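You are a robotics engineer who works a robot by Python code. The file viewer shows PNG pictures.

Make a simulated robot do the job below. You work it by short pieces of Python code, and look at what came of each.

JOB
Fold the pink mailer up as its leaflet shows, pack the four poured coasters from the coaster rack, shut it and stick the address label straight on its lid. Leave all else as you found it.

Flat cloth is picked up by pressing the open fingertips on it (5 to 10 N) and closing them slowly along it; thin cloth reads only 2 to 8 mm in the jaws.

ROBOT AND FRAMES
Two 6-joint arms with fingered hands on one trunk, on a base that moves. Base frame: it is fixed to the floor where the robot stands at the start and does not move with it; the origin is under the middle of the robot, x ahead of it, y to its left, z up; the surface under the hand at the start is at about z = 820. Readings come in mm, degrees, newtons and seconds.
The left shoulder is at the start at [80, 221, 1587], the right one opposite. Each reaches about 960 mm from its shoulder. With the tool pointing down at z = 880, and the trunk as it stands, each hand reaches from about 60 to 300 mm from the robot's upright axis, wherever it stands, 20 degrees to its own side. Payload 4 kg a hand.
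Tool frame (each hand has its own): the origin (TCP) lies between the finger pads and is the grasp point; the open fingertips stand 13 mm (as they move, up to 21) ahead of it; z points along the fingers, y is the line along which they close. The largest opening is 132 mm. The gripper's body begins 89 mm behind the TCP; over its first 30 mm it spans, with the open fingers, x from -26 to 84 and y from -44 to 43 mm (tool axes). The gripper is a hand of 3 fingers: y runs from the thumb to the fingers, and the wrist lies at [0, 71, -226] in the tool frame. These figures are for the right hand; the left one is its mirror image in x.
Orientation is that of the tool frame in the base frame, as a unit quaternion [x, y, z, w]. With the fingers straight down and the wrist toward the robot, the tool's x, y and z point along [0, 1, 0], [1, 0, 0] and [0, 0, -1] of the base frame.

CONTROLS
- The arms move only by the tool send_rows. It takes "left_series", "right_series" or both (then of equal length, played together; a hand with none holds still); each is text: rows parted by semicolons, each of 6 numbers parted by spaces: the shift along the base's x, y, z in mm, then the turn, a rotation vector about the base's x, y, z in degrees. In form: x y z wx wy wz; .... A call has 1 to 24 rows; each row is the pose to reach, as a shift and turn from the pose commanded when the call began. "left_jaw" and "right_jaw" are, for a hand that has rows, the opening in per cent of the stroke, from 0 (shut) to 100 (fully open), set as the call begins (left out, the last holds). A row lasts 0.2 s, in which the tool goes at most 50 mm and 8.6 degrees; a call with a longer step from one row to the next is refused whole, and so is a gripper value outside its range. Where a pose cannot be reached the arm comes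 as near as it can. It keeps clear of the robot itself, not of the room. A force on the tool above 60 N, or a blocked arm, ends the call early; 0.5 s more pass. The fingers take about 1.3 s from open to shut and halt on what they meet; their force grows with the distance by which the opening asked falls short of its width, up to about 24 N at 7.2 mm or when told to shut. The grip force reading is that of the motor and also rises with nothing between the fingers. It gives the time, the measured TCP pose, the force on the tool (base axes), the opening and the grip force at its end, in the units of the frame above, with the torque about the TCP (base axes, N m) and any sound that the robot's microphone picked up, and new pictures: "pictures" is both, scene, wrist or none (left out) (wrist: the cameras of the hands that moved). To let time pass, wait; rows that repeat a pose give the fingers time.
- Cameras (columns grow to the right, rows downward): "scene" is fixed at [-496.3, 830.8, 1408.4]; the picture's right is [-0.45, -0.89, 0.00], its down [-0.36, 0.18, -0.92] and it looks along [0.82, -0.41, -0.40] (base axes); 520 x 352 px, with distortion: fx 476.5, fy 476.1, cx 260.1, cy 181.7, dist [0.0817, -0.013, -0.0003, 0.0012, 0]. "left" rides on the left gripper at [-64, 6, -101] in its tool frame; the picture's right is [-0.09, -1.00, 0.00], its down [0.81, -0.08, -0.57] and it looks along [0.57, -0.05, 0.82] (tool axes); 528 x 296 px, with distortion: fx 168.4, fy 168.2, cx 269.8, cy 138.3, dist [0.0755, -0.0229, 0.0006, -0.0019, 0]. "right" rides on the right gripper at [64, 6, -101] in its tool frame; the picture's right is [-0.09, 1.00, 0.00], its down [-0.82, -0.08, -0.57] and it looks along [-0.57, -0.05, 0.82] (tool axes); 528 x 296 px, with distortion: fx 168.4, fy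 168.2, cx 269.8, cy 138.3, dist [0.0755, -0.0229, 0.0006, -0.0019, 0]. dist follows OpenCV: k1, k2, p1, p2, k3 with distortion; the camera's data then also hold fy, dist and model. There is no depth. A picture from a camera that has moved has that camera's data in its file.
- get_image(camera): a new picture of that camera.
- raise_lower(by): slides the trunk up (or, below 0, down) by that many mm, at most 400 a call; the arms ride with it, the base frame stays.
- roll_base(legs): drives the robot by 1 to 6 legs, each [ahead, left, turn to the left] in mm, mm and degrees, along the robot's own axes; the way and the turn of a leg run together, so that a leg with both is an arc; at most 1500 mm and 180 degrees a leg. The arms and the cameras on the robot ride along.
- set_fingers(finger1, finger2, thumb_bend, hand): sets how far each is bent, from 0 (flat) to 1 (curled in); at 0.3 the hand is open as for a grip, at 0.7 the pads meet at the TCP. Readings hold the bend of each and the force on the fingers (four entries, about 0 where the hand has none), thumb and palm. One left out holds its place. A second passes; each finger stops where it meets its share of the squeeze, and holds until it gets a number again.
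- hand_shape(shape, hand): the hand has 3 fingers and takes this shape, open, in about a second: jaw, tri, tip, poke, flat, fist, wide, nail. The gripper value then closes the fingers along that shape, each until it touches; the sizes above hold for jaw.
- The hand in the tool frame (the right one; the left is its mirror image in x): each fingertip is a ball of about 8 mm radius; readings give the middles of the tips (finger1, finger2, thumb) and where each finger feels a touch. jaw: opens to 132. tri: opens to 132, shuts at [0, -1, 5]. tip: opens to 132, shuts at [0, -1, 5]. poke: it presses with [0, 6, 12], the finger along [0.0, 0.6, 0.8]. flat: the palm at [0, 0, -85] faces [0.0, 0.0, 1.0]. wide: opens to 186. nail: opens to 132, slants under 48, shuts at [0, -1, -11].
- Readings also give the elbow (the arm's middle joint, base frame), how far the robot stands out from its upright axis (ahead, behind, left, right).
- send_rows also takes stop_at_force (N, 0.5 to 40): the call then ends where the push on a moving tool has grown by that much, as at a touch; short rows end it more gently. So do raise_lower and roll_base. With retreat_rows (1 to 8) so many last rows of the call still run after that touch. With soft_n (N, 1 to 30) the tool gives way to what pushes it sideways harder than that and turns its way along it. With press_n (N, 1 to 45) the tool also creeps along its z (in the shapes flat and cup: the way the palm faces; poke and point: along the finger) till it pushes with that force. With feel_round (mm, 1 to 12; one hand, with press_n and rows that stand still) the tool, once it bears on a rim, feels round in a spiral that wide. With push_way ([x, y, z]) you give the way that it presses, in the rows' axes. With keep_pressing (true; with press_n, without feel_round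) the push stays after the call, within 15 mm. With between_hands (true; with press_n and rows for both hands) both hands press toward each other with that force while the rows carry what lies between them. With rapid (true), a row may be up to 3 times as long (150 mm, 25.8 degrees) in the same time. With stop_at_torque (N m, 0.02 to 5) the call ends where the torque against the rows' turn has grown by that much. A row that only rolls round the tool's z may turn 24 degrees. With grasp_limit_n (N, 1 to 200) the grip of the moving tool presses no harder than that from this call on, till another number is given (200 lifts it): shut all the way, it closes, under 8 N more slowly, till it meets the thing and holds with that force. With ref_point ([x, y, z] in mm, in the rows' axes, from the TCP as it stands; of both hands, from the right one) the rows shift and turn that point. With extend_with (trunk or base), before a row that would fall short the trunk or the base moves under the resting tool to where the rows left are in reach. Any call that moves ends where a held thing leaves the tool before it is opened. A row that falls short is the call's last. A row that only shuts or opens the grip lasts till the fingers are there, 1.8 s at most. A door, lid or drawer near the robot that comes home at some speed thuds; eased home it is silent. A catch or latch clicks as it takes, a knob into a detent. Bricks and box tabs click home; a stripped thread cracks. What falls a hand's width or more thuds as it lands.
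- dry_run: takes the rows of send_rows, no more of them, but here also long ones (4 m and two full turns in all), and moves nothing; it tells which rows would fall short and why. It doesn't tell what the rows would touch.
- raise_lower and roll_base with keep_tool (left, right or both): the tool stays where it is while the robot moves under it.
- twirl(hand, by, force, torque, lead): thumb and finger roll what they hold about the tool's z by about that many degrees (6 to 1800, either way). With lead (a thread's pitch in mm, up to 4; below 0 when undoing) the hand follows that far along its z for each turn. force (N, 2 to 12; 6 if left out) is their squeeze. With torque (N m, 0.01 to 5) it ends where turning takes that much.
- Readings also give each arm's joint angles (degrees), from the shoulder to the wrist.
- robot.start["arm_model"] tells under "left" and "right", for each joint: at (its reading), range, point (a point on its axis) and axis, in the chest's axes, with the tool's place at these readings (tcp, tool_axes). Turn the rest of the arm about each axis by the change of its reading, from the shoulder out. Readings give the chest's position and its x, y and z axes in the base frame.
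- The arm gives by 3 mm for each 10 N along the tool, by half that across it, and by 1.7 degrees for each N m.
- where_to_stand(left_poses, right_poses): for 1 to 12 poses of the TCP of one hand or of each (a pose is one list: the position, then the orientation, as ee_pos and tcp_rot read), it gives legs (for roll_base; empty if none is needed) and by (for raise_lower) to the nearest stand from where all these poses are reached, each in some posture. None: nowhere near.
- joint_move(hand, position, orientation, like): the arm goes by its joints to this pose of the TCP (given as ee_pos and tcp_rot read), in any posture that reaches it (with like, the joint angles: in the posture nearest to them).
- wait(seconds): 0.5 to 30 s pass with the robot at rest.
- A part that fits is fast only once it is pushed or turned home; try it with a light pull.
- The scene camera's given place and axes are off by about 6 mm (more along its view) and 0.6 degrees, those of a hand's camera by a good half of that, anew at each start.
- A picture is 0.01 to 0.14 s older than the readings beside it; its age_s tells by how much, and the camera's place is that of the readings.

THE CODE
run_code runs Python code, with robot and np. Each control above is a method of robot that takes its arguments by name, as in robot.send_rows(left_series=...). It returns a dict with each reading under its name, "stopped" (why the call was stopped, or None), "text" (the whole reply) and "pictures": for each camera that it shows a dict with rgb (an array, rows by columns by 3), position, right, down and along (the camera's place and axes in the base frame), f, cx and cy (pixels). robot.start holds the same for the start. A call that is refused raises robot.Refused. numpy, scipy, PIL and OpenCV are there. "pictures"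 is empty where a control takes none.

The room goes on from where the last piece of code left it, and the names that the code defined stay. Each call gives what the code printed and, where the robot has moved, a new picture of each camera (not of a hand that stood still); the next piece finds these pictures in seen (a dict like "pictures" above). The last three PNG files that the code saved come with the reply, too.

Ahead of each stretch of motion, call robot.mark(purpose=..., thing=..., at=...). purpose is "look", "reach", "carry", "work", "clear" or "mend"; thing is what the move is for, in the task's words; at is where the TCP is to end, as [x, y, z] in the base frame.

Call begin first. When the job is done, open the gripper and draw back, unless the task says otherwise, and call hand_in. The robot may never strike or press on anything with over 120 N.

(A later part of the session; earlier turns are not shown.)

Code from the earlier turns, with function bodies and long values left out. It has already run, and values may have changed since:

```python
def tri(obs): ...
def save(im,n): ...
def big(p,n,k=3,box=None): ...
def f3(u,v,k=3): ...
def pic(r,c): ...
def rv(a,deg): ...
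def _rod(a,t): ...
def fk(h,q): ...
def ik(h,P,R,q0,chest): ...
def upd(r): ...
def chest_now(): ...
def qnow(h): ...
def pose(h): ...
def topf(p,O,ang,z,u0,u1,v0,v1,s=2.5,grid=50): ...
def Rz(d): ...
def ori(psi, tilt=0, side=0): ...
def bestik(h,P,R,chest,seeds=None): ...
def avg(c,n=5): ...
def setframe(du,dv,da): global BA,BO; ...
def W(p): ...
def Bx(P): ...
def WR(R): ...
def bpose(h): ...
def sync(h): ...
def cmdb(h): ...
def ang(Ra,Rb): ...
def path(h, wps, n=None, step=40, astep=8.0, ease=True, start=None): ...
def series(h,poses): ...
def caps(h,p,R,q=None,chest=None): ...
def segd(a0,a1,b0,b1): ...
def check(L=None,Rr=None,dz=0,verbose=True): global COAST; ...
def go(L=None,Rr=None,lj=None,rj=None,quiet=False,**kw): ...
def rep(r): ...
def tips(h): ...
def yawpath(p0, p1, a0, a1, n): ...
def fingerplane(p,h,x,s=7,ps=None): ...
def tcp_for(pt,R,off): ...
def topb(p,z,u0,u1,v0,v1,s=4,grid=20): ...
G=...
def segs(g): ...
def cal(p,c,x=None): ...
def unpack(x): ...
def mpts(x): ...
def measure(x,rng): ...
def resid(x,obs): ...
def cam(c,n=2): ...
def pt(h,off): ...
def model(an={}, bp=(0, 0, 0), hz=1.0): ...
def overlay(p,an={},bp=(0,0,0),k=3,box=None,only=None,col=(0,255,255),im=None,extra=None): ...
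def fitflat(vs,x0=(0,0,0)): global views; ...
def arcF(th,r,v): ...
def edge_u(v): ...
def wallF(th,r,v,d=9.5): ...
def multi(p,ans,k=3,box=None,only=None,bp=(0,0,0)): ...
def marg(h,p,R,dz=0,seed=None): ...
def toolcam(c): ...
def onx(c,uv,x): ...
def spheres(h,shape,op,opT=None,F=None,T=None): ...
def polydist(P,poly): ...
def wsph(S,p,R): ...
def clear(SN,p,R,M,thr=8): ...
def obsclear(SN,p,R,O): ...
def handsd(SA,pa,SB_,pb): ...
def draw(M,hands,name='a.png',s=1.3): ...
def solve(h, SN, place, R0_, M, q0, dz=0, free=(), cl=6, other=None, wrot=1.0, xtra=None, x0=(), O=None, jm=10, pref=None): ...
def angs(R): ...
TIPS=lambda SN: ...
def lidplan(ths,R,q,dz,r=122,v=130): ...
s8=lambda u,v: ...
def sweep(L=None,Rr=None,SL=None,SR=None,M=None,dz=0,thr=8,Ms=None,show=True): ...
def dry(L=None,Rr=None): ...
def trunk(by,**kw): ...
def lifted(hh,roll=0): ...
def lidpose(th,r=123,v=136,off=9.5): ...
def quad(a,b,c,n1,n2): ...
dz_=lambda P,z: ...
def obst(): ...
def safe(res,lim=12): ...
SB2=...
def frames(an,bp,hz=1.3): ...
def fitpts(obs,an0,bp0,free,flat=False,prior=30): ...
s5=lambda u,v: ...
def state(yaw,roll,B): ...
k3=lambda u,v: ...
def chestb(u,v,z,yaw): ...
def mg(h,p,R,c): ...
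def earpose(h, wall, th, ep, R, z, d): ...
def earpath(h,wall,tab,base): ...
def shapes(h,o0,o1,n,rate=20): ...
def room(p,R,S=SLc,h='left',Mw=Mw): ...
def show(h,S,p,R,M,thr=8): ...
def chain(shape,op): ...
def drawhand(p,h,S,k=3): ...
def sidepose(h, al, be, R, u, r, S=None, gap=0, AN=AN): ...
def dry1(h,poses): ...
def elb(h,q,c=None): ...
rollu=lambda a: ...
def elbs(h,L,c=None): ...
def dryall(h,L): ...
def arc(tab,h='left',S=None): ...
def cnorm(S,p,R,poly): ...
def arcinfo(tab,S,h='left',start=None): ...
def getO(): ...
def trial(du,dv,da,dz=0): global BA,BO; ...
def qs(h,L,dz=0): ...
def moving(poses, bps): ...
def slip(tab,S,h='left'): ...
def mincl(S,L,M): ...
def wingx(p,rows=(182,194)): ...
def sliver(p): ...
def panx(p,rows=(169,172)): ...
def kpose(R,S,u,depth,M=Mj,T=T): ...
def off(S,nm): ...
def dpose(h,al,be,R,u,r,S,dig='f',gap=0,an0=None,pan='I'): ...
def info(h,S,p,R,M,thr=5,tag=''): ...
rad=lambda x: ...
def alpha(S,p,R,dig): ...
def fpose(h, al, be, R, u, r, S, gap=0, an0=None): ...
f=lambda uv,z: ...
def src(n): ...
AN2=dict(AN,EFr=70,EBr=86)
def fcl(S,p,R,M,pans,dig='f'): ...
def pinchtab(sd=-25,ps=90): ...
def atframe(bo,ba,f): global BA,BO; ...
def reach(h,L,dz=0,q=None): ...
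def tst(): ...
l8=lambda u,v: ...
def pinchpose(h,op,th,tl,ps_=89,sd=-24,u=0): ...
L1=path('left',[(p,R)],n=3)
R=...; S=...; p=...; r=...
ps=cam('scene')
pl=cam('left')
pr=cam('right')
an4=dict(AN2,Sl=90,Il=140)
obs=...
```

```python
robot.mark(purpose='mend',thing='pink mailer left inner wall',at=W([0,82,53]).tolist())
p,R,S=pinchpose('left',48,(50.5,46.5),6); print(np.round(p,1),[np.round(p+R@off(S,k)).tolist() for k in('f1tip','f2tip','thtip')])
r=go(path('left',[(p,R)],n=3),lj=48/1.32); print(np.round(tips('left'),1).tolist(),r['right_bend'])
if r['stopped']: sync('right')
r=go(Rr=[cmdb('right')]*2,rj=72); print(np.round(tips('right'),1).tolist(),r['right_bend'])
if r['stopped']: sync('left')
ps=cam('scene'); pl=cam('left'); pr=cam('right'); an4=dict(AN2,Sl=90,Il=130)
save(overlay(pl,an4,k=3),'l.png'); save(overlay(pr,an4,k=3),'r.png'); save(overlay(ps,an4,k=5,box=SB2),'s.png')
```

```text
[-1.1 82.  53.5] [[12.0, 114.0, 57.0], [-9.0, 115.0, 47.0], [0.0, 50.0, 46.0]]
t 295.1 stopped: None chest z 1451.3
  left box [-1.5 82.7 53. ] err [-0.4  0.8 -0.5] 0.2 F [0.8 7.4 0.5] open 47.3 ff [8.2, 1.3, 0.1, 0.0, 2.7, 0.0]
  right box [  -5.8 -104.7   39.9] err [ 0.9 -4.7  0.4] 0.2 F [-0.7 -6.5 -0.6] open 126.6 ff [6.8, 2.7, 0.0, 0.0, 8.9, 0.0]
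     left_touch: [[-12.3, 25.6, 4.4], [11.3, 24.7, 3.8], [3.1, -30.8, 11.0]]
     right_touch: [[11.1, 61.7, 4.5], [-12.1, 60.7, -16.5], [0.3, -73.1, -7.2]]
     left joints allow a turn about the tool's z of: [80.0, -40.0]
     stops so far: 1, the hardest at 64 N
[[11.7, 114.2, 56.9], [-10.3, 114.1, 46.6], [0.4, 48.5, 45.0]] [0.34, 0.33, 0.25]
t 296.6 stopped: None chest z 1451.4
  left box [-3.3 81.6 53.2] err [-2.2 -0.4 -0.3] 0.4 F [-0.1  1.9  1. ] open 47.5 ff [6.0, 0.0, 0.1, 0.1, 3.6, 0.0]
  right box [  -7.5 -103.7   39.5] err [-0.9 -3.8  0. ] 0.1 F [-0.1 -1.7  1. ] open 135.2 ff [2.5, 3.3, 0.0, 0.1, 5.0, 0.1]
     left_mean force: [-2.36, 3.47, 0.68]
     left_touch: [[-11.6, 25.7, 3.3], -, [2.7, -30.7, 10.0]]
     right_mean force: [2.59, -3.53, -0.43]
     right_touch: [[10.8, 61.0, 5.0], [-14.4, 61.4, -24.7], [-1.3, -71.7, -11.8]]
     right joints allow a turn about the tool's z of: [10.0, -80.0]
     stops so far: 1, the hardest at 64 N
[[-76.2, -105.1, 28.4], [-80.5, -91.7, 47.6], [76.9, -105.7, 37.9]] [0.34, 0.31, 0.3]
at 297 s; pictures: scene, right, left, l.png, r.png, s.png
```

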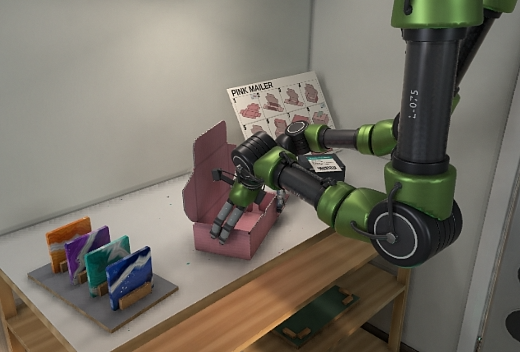

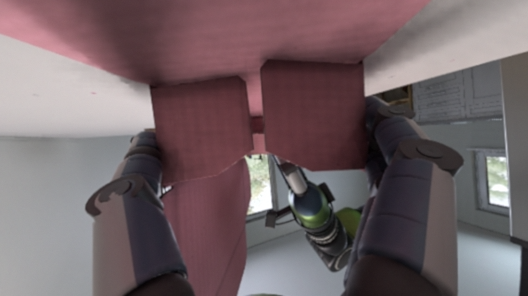

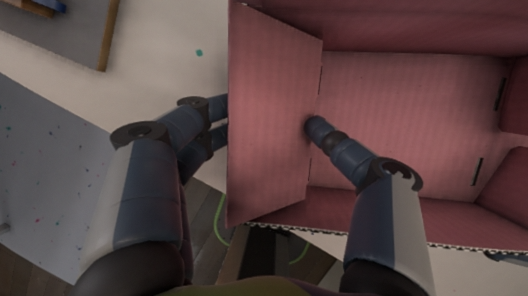

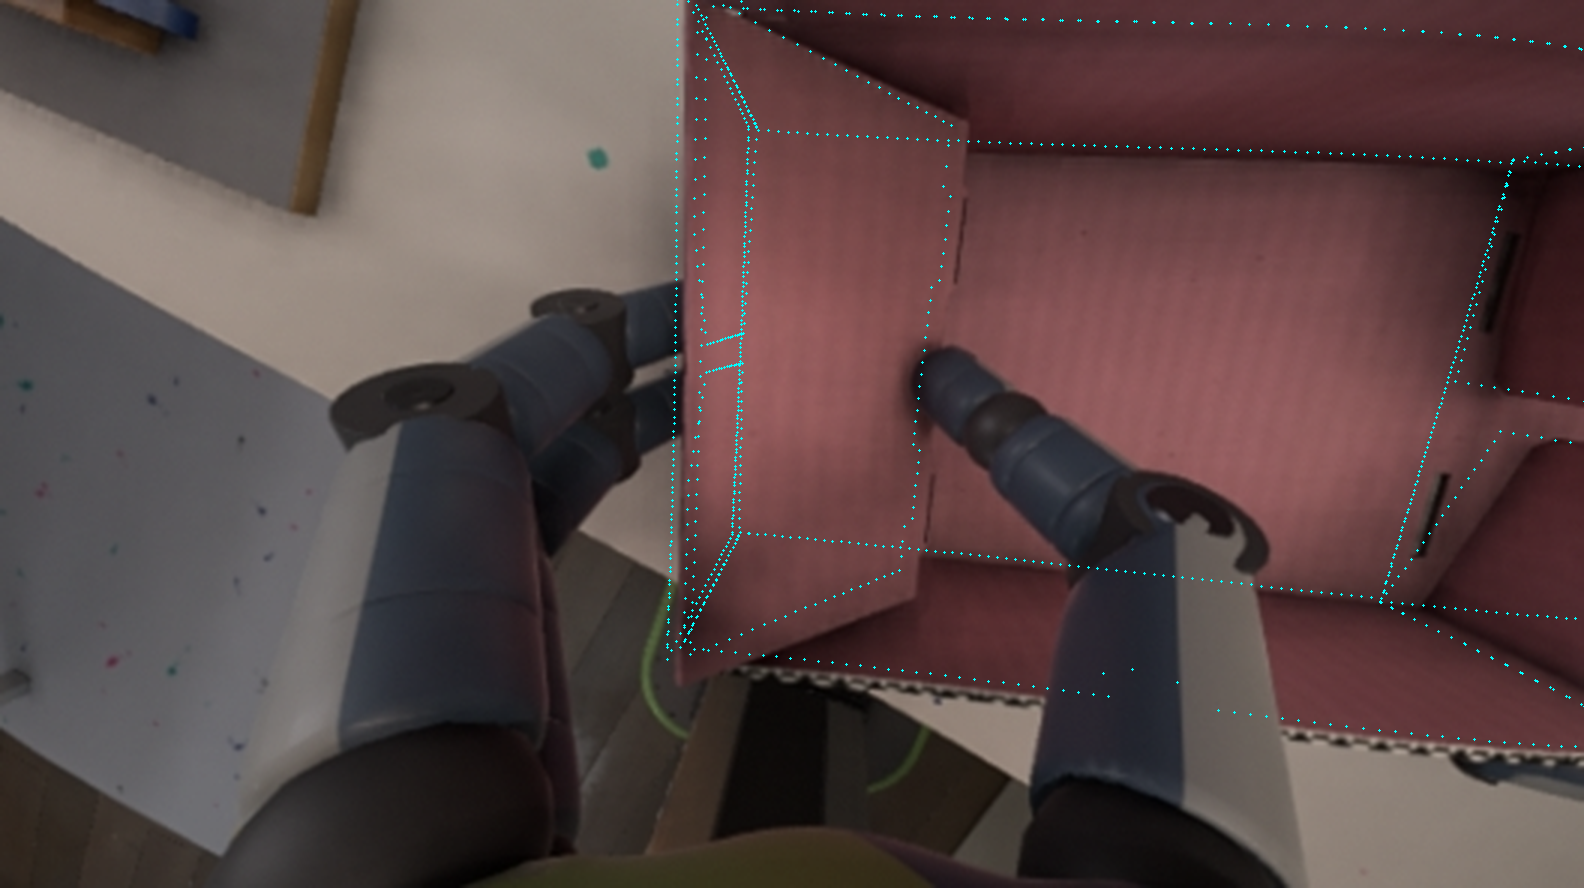

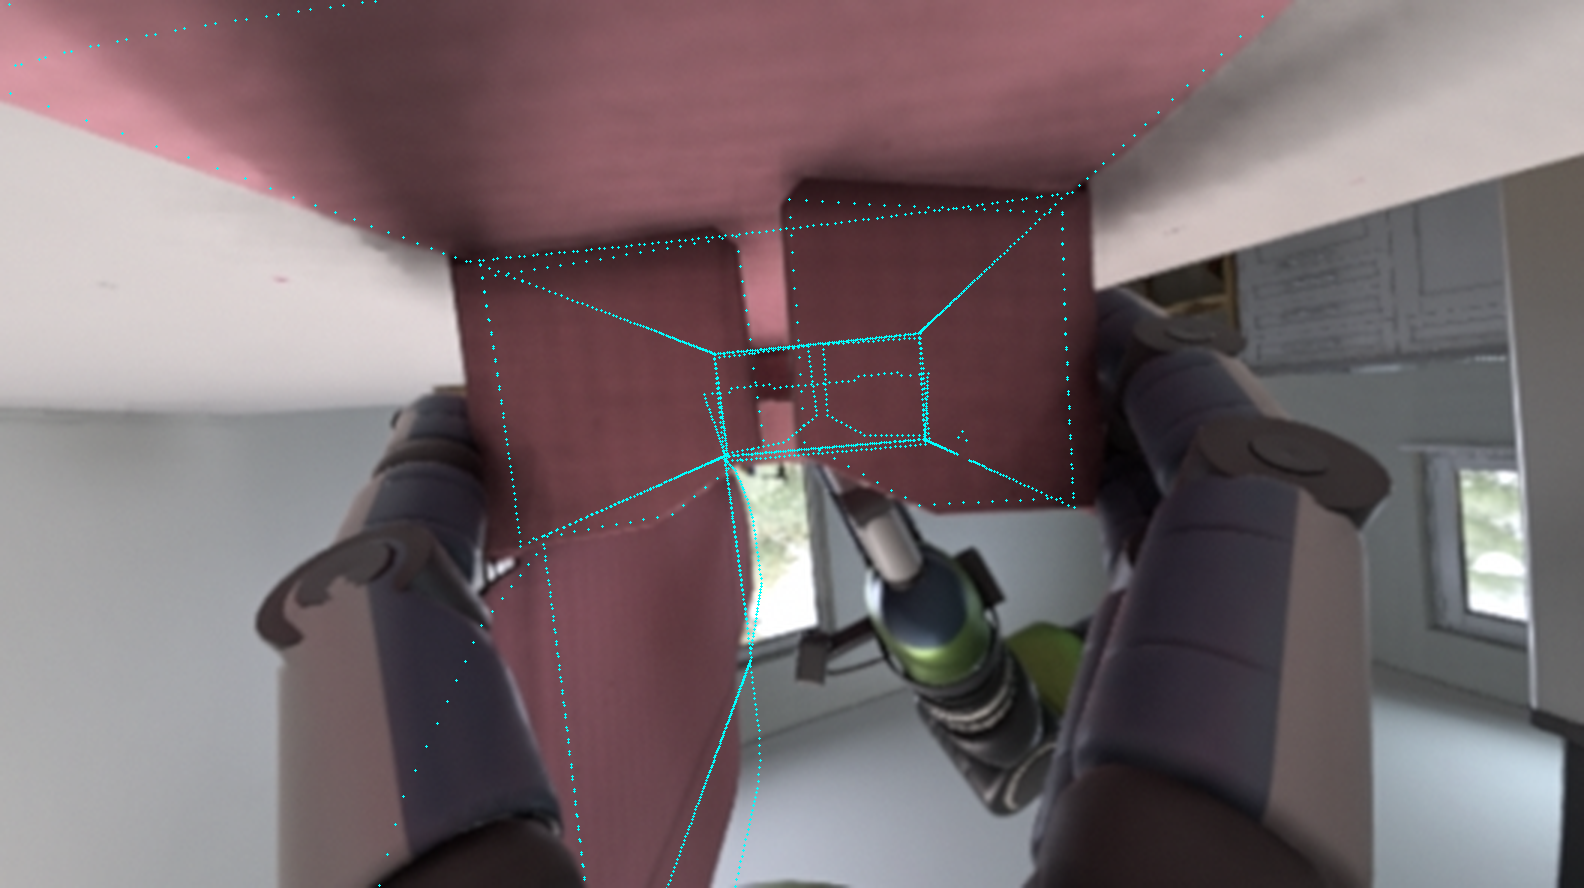

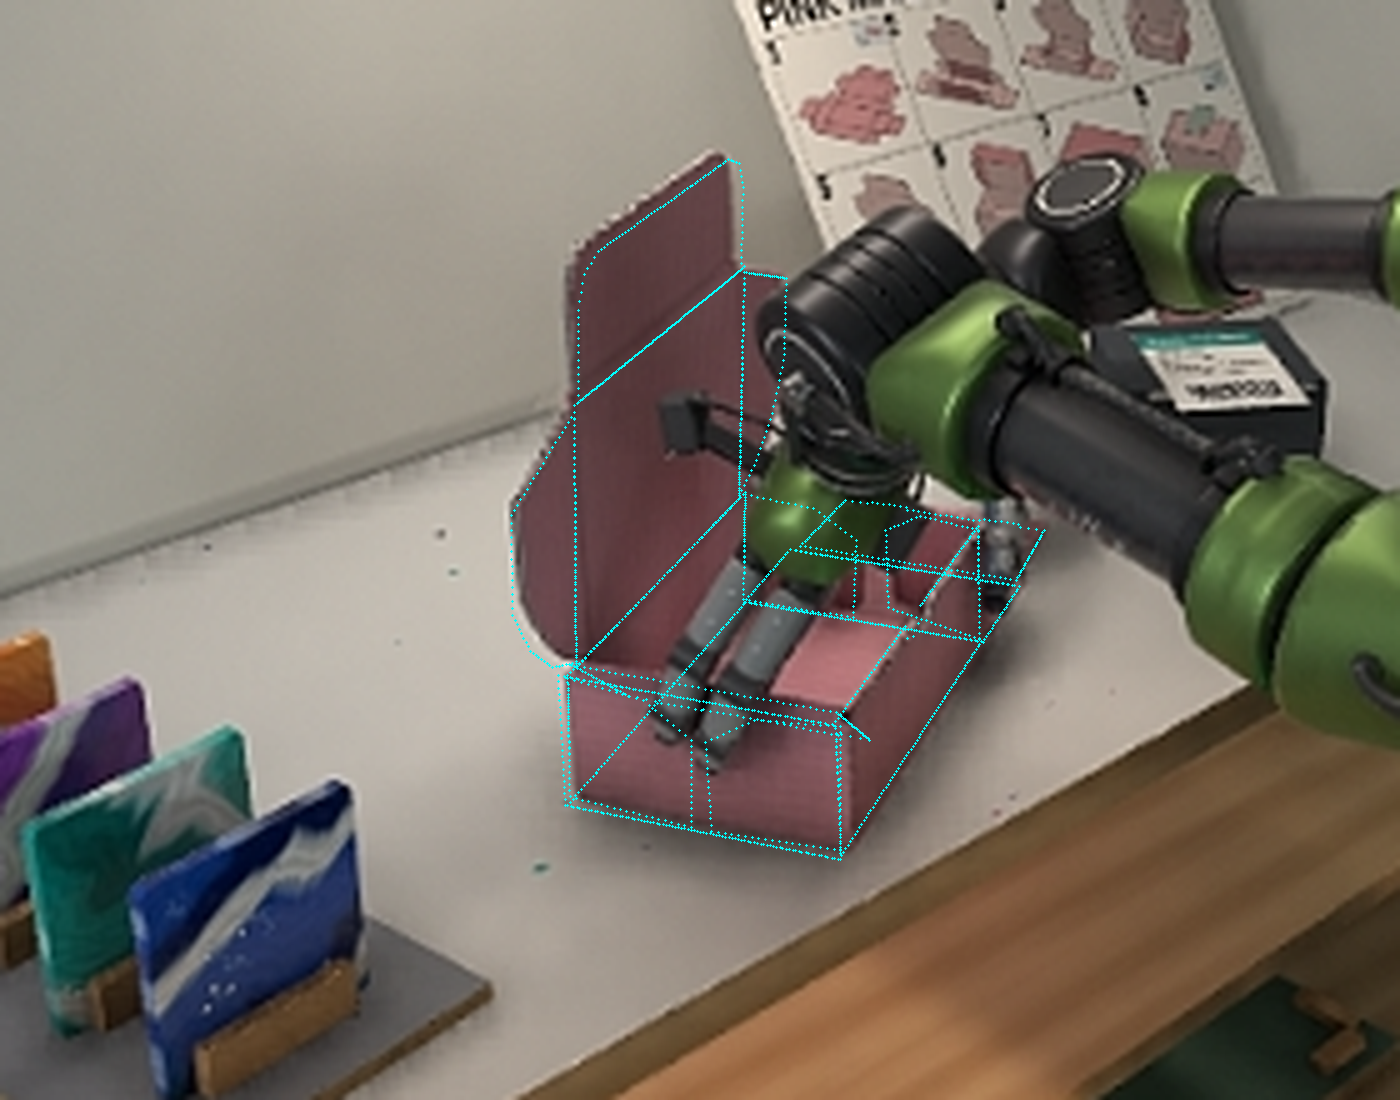

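```python
s_=src('frames').replace("a('I'+n)/2); T['I'+n]=H(T['P'+n],(0,s*g['s2']),[s,0,0],a('I'+n)/2)","a('I'+n)/2+a('D'+n)); T['I'+n]=H(T['P'+n],(0,s*g['s2']),[s,0,0],a('I'+n)/2-a('D'+n))"); exec(s_)
s_=src('model').replace("a('I'+n)/2); TI=H(TP,(0,s*g['s2']),[s,0,0],a('I'+n)/2)","a('I'+n)/2+a('D'+n)); TI=H(TP,(0,s*g['s2']),[s,0,0],a('I'+n)/2-a('D'+n))"); exec(s_)
big(ps,'s.png',k=20,box=(180,205,260,270)); big(pl,'l.png',k=7,box=(190,0,390,240))
obs=[(pl,k3(680,684),'Il',-63.7,G['s2']),(pl,k3(914,597),'Il',-61,G['so']),(pl,k3(968,122),'Il',61,G['so']),
     (ps,s5(849,849),'base',-67.5,108.2),(ps,s5(576,797),'base',67.5,108.2),(pl,k3(1513,233),'base',47,-102),(pl,k3(1490,333),'base',22,-102),(pl,k3(1445,474),'base',-22,-102),(pl,k3(1422,556),'base',-47,-102),
     (pr,k3(450,255),'base',67.5,-106),(pr,k3(1090,180),'base',-67.5,-106),(pr,k3(487,560),'B',133.7,-106),(pr,k3(1105,505),'F',-133,-106),(pl,k3(725,672),'F',-134.8,105)]
an3,bp3=fitpts(obs,dict(an4,Dl=-20),(0,0,0),['Sl','Il','Dl','F','B'],flat=True)
```

```text
bp [ -1.9 -10.2   0.8] {'F': 91.4, 'B': 91.1, 'EFl': 88, 'EBl': 88, 'EFr': 70, 'EBr': 86, 'L': 0.6, 'Sl': 84.3, 'Il': 129.2, 'Dl': -50.0} err [1.  0.6 0.5 1.5 1.  3.6 4.4 3.2 4.4 2.3 2.6 0.3 2.5 1.3]
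at 297 s; pictures: s.png, l.png
```

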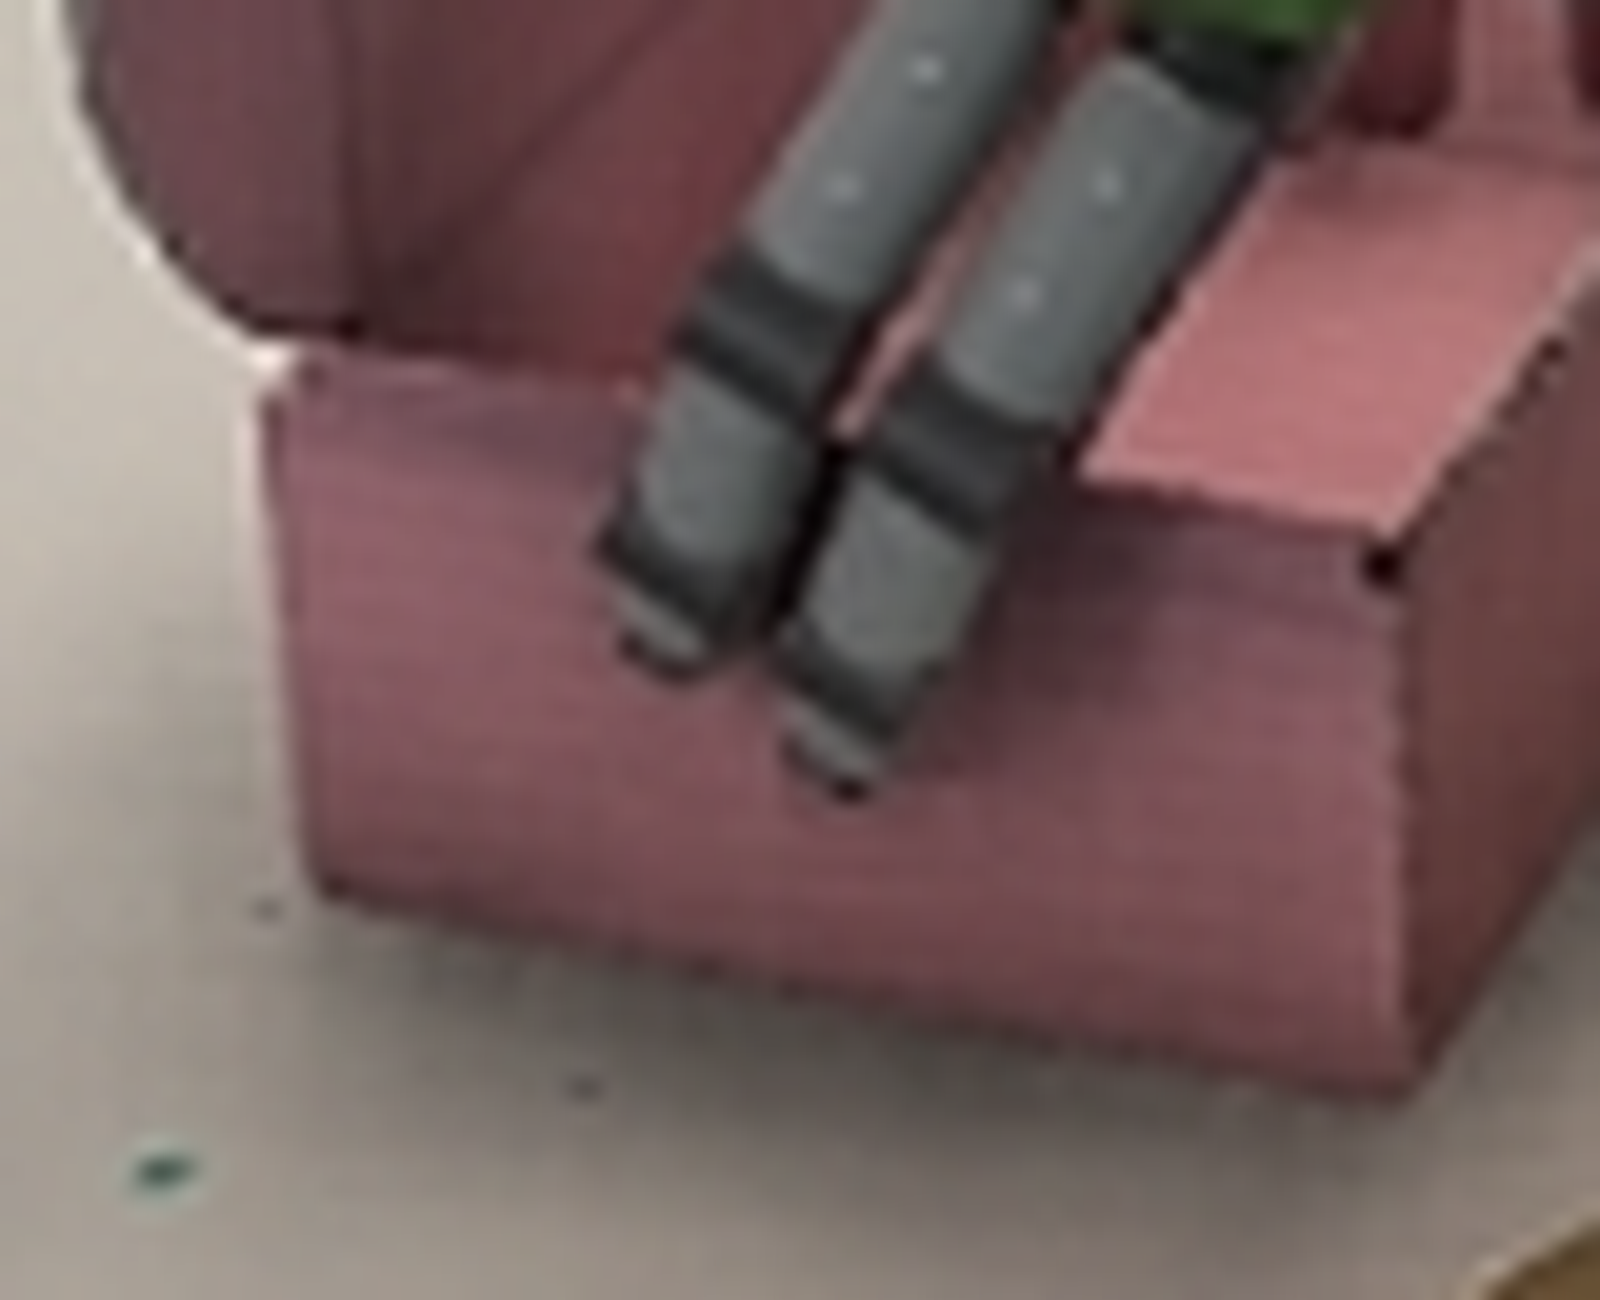

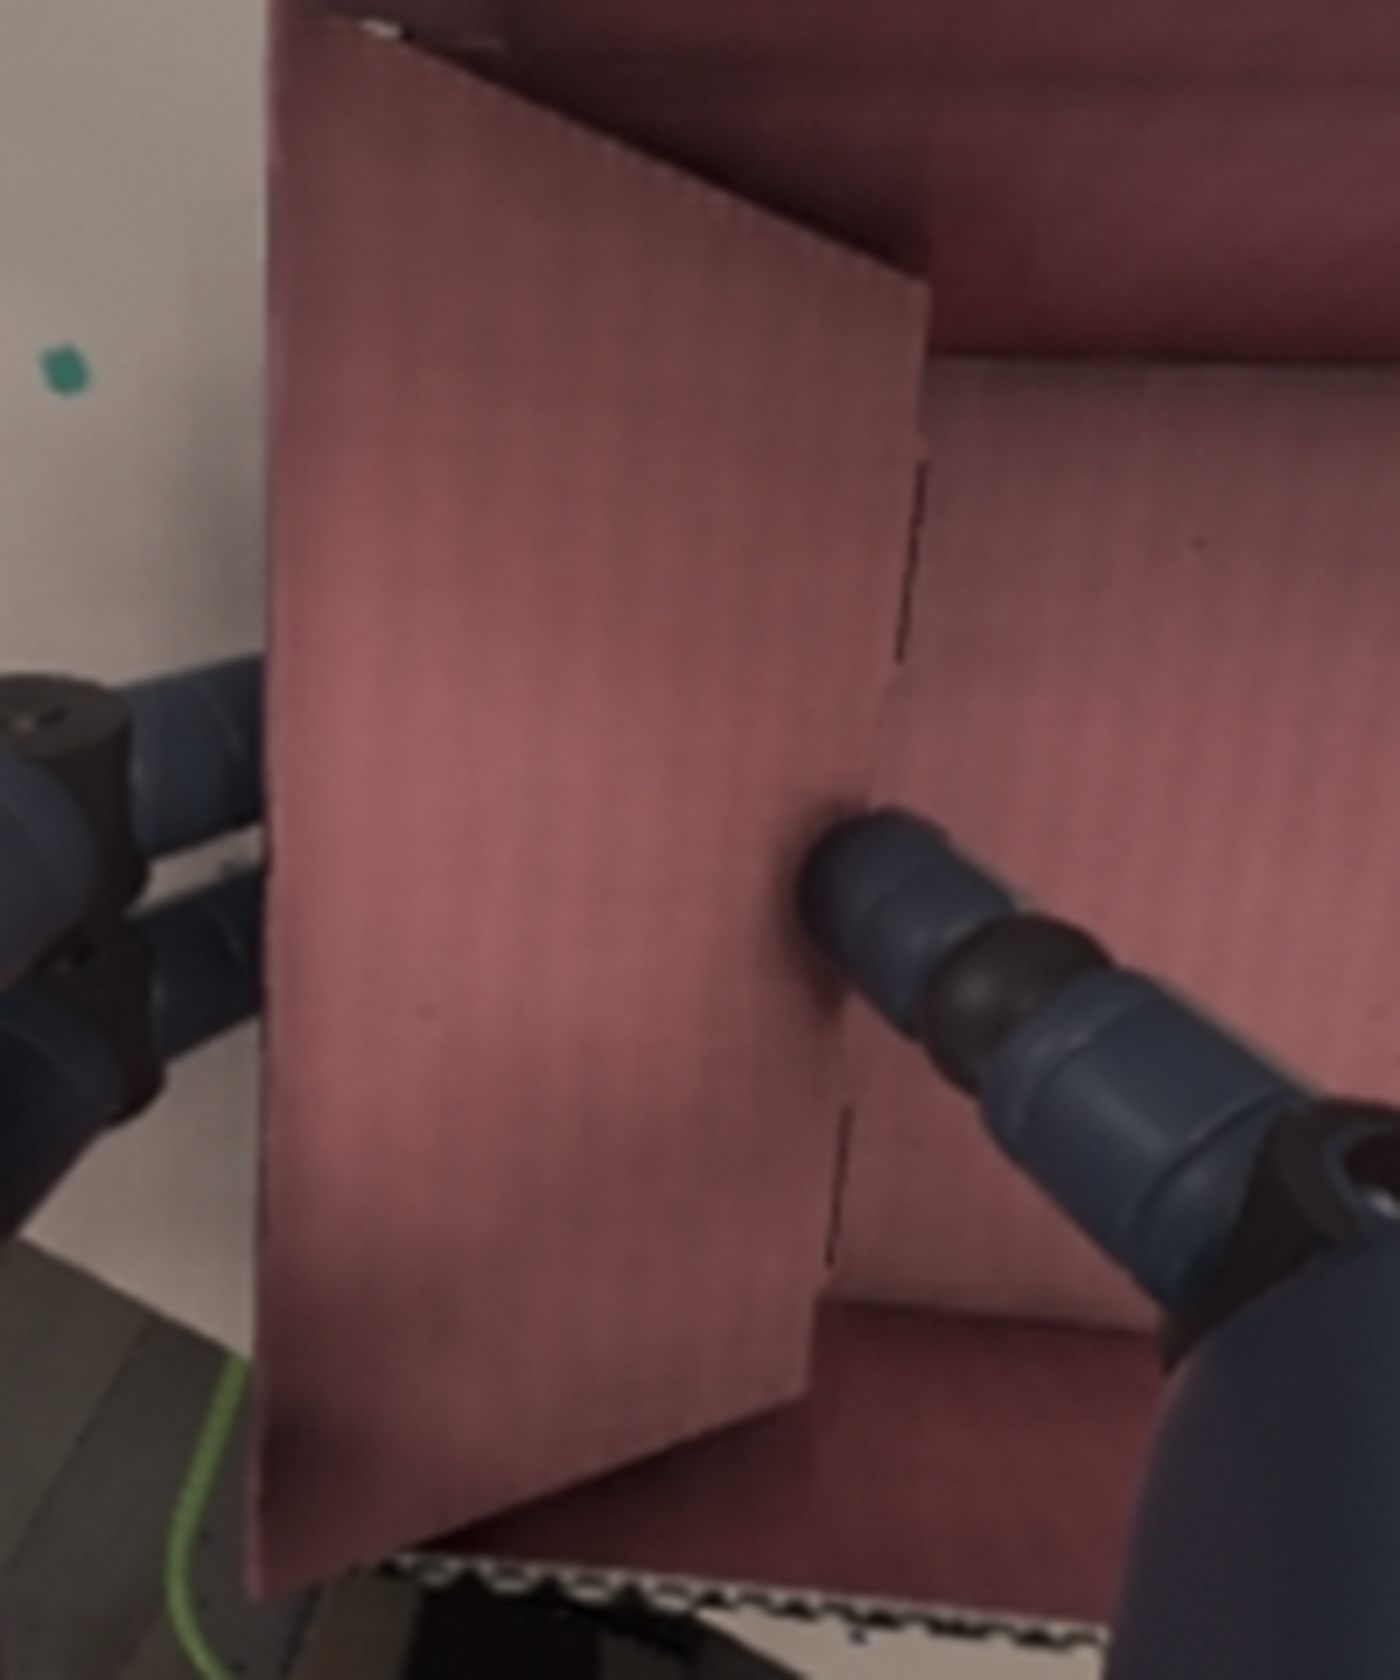

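```python
setframe(-2,-9,0.5); O=getO(); print(cmdb('left')[0],cmdb('right')[0],tips('left'))
def fingpose(h,op,f,tl,ps_=89,sd=-24,u=0):
    S=spheres(h,'jaw',op); R=ori(ps_,tl,sd); p=tcp_for(np.array([u,f[0],f[1]]),R,(off(S,'f1tip')+off(S,'f2tip'))/2); return p,R,S
p,R,S=fingpose('left',48,(119,53),-8,u=3); print(np.round(p,1),[np.round(p+R@off(S,k)).tolist() for k in('f1tip','f2tip','thtip')])
robot.mark(purpose='mend',thing='pink mailer left inner wall',at=W(p).tolist())
r=go(path('left',[(p,R)],n=3)); print(np.round(tips('left'),1).tolist())
if r['stopped']: sync('right')
ps=cam('scene'); pl=cam('left'); pr=cam('right'); an4=dict(AN2,F=90,B=90,Sl=88,Il=115,Dl=-30)
save(overlay(pl,an4,k=3),'l.png'); big(pr,'r.png',k=8,box=(150,60,390,200)); save(overlay(ps,an4,k=5,box=SB2),'s.png')
```

```text
[ 1.71583849 90.95482985 53.47907466] [ -5.40604119 -90.90040714  39.5       ] [[ 1.38174678e+01  1.20833083e+02  5.61343838e+01]
 [-9.10974248e+00  1.21986355e+02  4.67198741e+01]
 [-5.08149238e-02  5.80914279e+01  4.63402303e+01]]
[ 0.4 88.  62. ] [[14.0, 119.0, 58.0], [-8.0, 119.0, 48.0], [1.0, 56.0, 63.0]]
t 297.8 stopped: None chest z 1451.3
  left box [ 0.5 88.5 60.8] err [ 0.1  0.5 -1.2] 0.2 F [ 0.   5.9 -0.1] open 48.6 ff [4.9, 0.9, 0.0, 0.0, 0.0, 0.0]
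  right box [ -5.2 -95.7  40.3] err [ 0.2 -4.8  0.8] 0.1 F [-0.6 -6.2  1.1] open 135.2 ff [2.5, 3.6, 0.1, 0.1, 5.6, 0.0]
     left_touch: [[-10.9, 25.3, 4.1], [11.9, 25.8, 6.2], -]
     right_touch: [[11.2, 61.1, 5.0], [-12.5, 60.7, -25.2], [-0.7, -73.5, -12.0]]
     left joints allow a turn about the tool's z of: [100.0, -40.0]
     stops so far: 1, the hardest at 64 N
[[14.7, 118.6, 56.6], [-7.8, 120.2, 47.3], [1.1, 55.3, 61.7]]
at 298 s; pictures: scene, left, l.png, r.png, s.png
```

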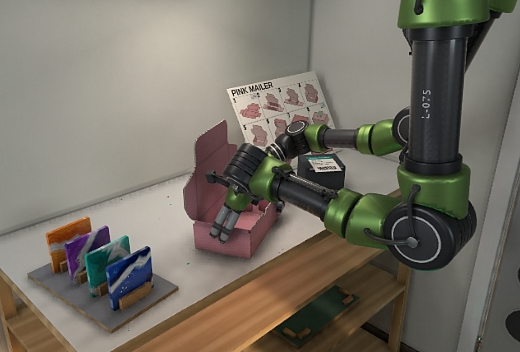

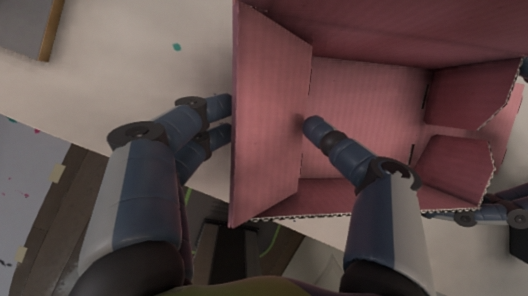

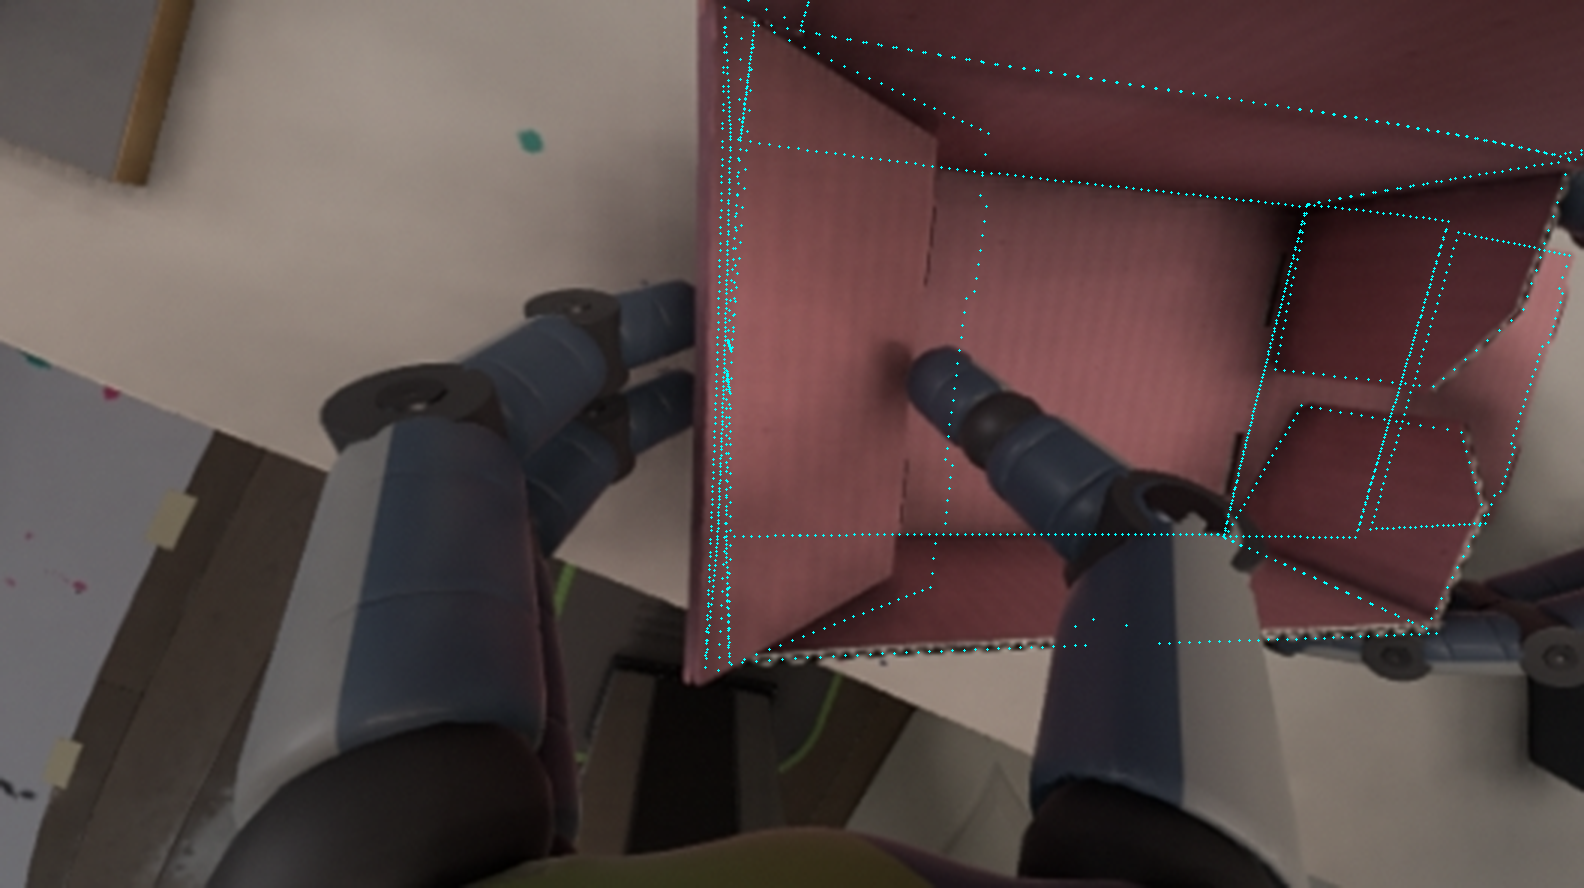

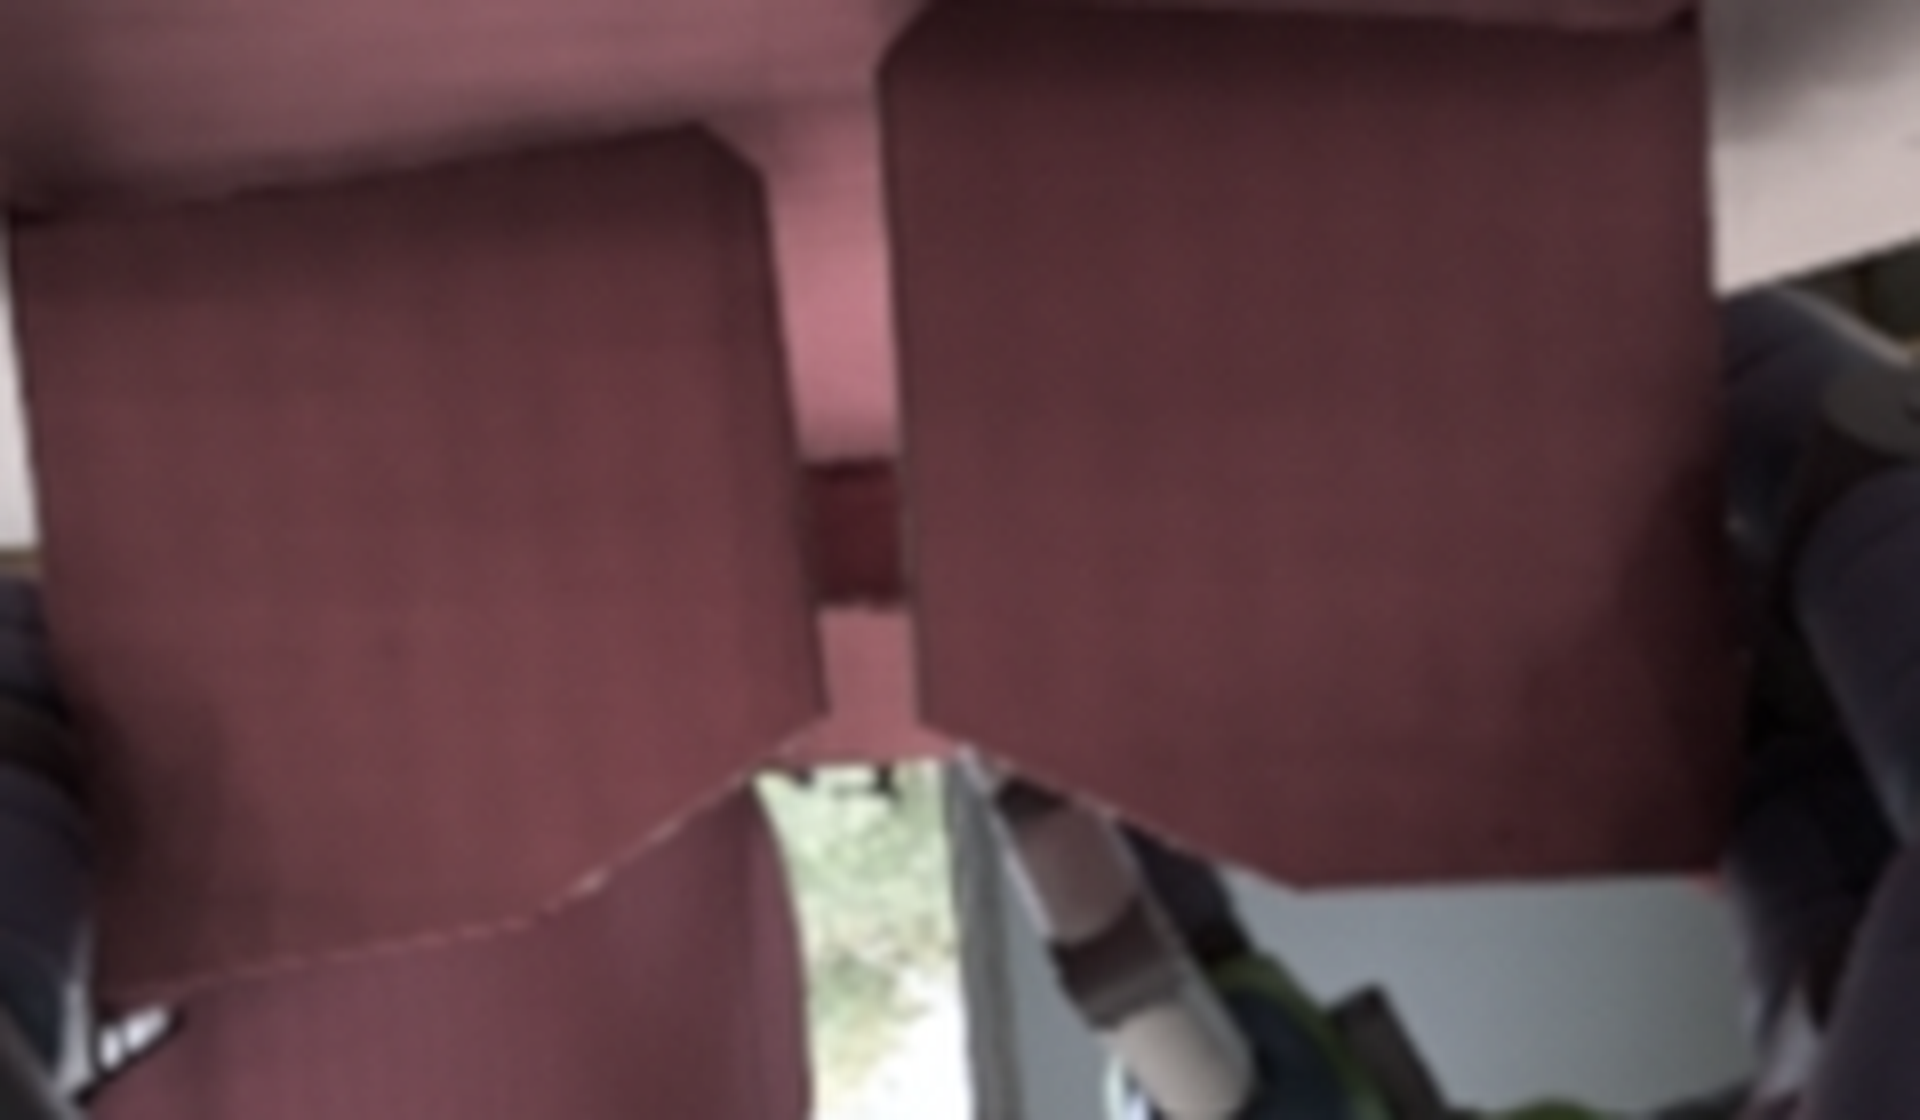

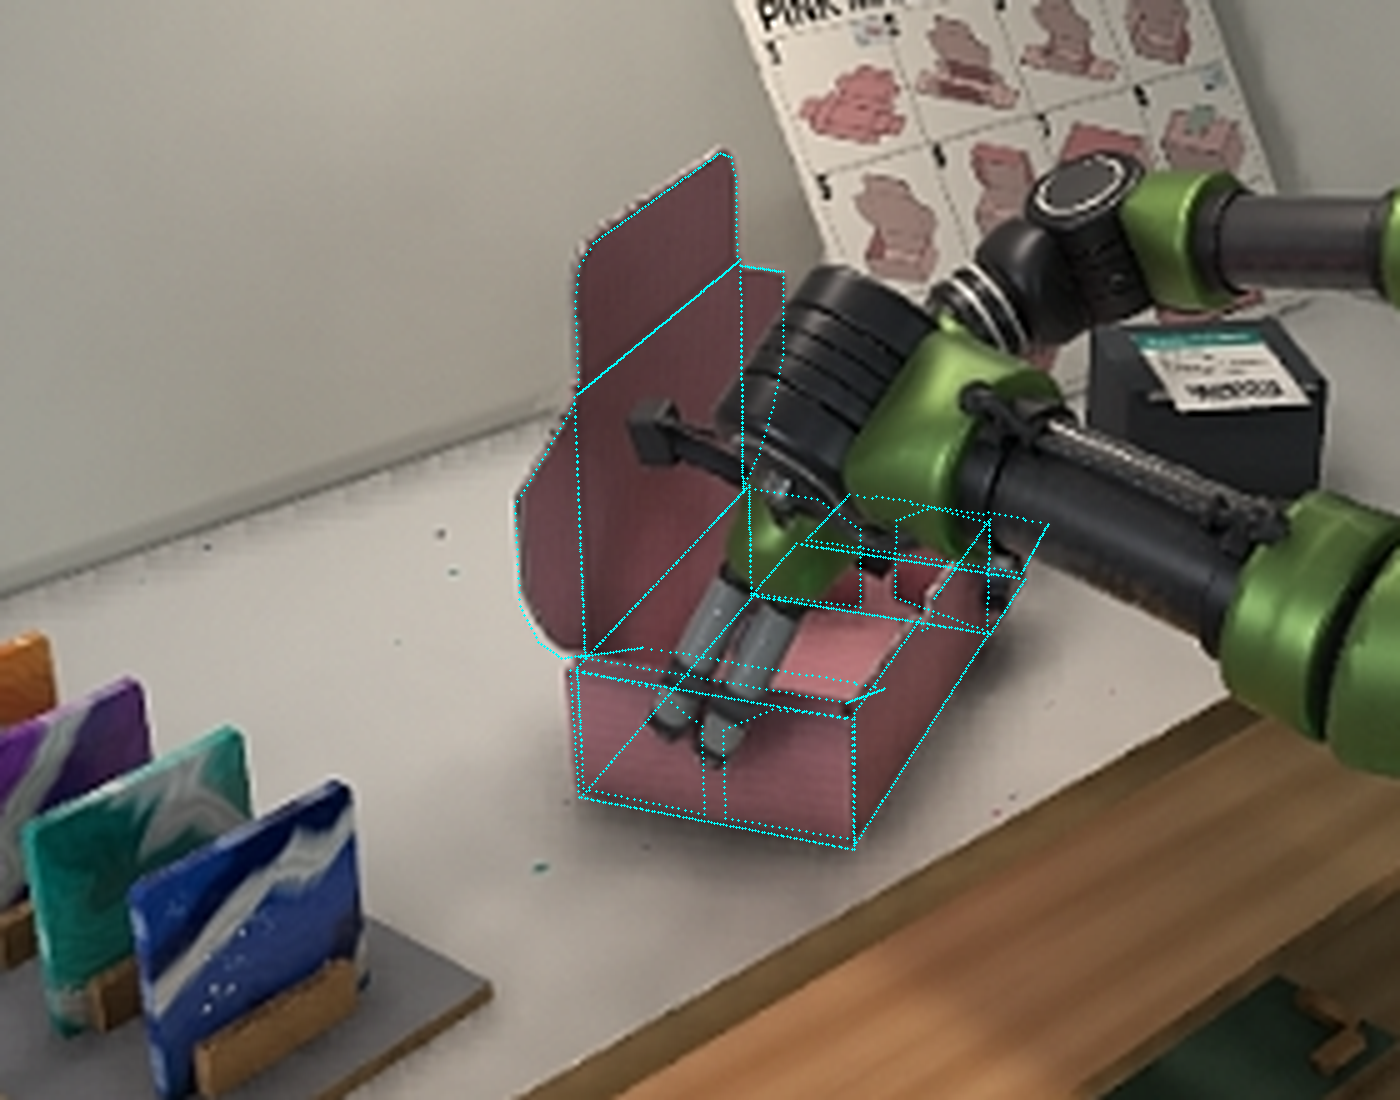

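```python
r=go(Rr=[cmdb('right')]*2,rj=75.5); print(np.round(tips('right'),1).tolist(),np.round(tips('left'),1).tolist())
if r['stopped']: sync('left')
ps=cam('scene'); pl=cam('left'); pr=cam('right'); an4=dict(AN2,F=87,B=87,Sl=88,Il=115,Dl=-30)
save(overlay(pl,an4,k=3),'l.png'); save(overlay(pr,an4,k=3),'r.png'); big(ps,'s.png',k=20,box=(180,205,260,270))
```

```text
t 299.4 stopped: None chest z 1451.3
  left box [ 1.1 88.2 61.8] err [ 0.7  0.2 -0.2] 0.2 F [-0.6  3.1 -0.6] open 48.2 ff [2.7, 0.1, 0.1, 0.0, 0.3, 0.0]
  right box [ -5.2 -94.5  41.4] err [ 0.2 -3.6  1.9] 0.4 F [ 0.2 -2.9 -1.3] open 145.9 ff [0.1, 0.8, 0.0, 0.0, 2.1, 0.1]
     left_mean force: [-2.98, 2.58, -0.31]
     left_touch: [[-12.0, 24.6, 4.9], -, [2.5, -28.5, 9.9]]
     right_mean force: [2.99, -2.68, -0.44]
     right_touch: [-, [-12.6, 58.9, -30.0], [-3.8, -74.2, -16.3]]
     right joints allow a turn about the tool's z of: [10.0, -80.0]
     stops so far: 1, the hardest at 64 N
[[-75.2, -94.6, 30.0], [-81.0, -82.2, 51.0], [82.1, -101.2, 42.2]] [[15.2, 118.3, 57.5], [-7.3, 118.1, 47.8], [1.7, 55.0, 62.8]]
at 299 s; pictures: scene, right, l.png, r.png, s.png
```

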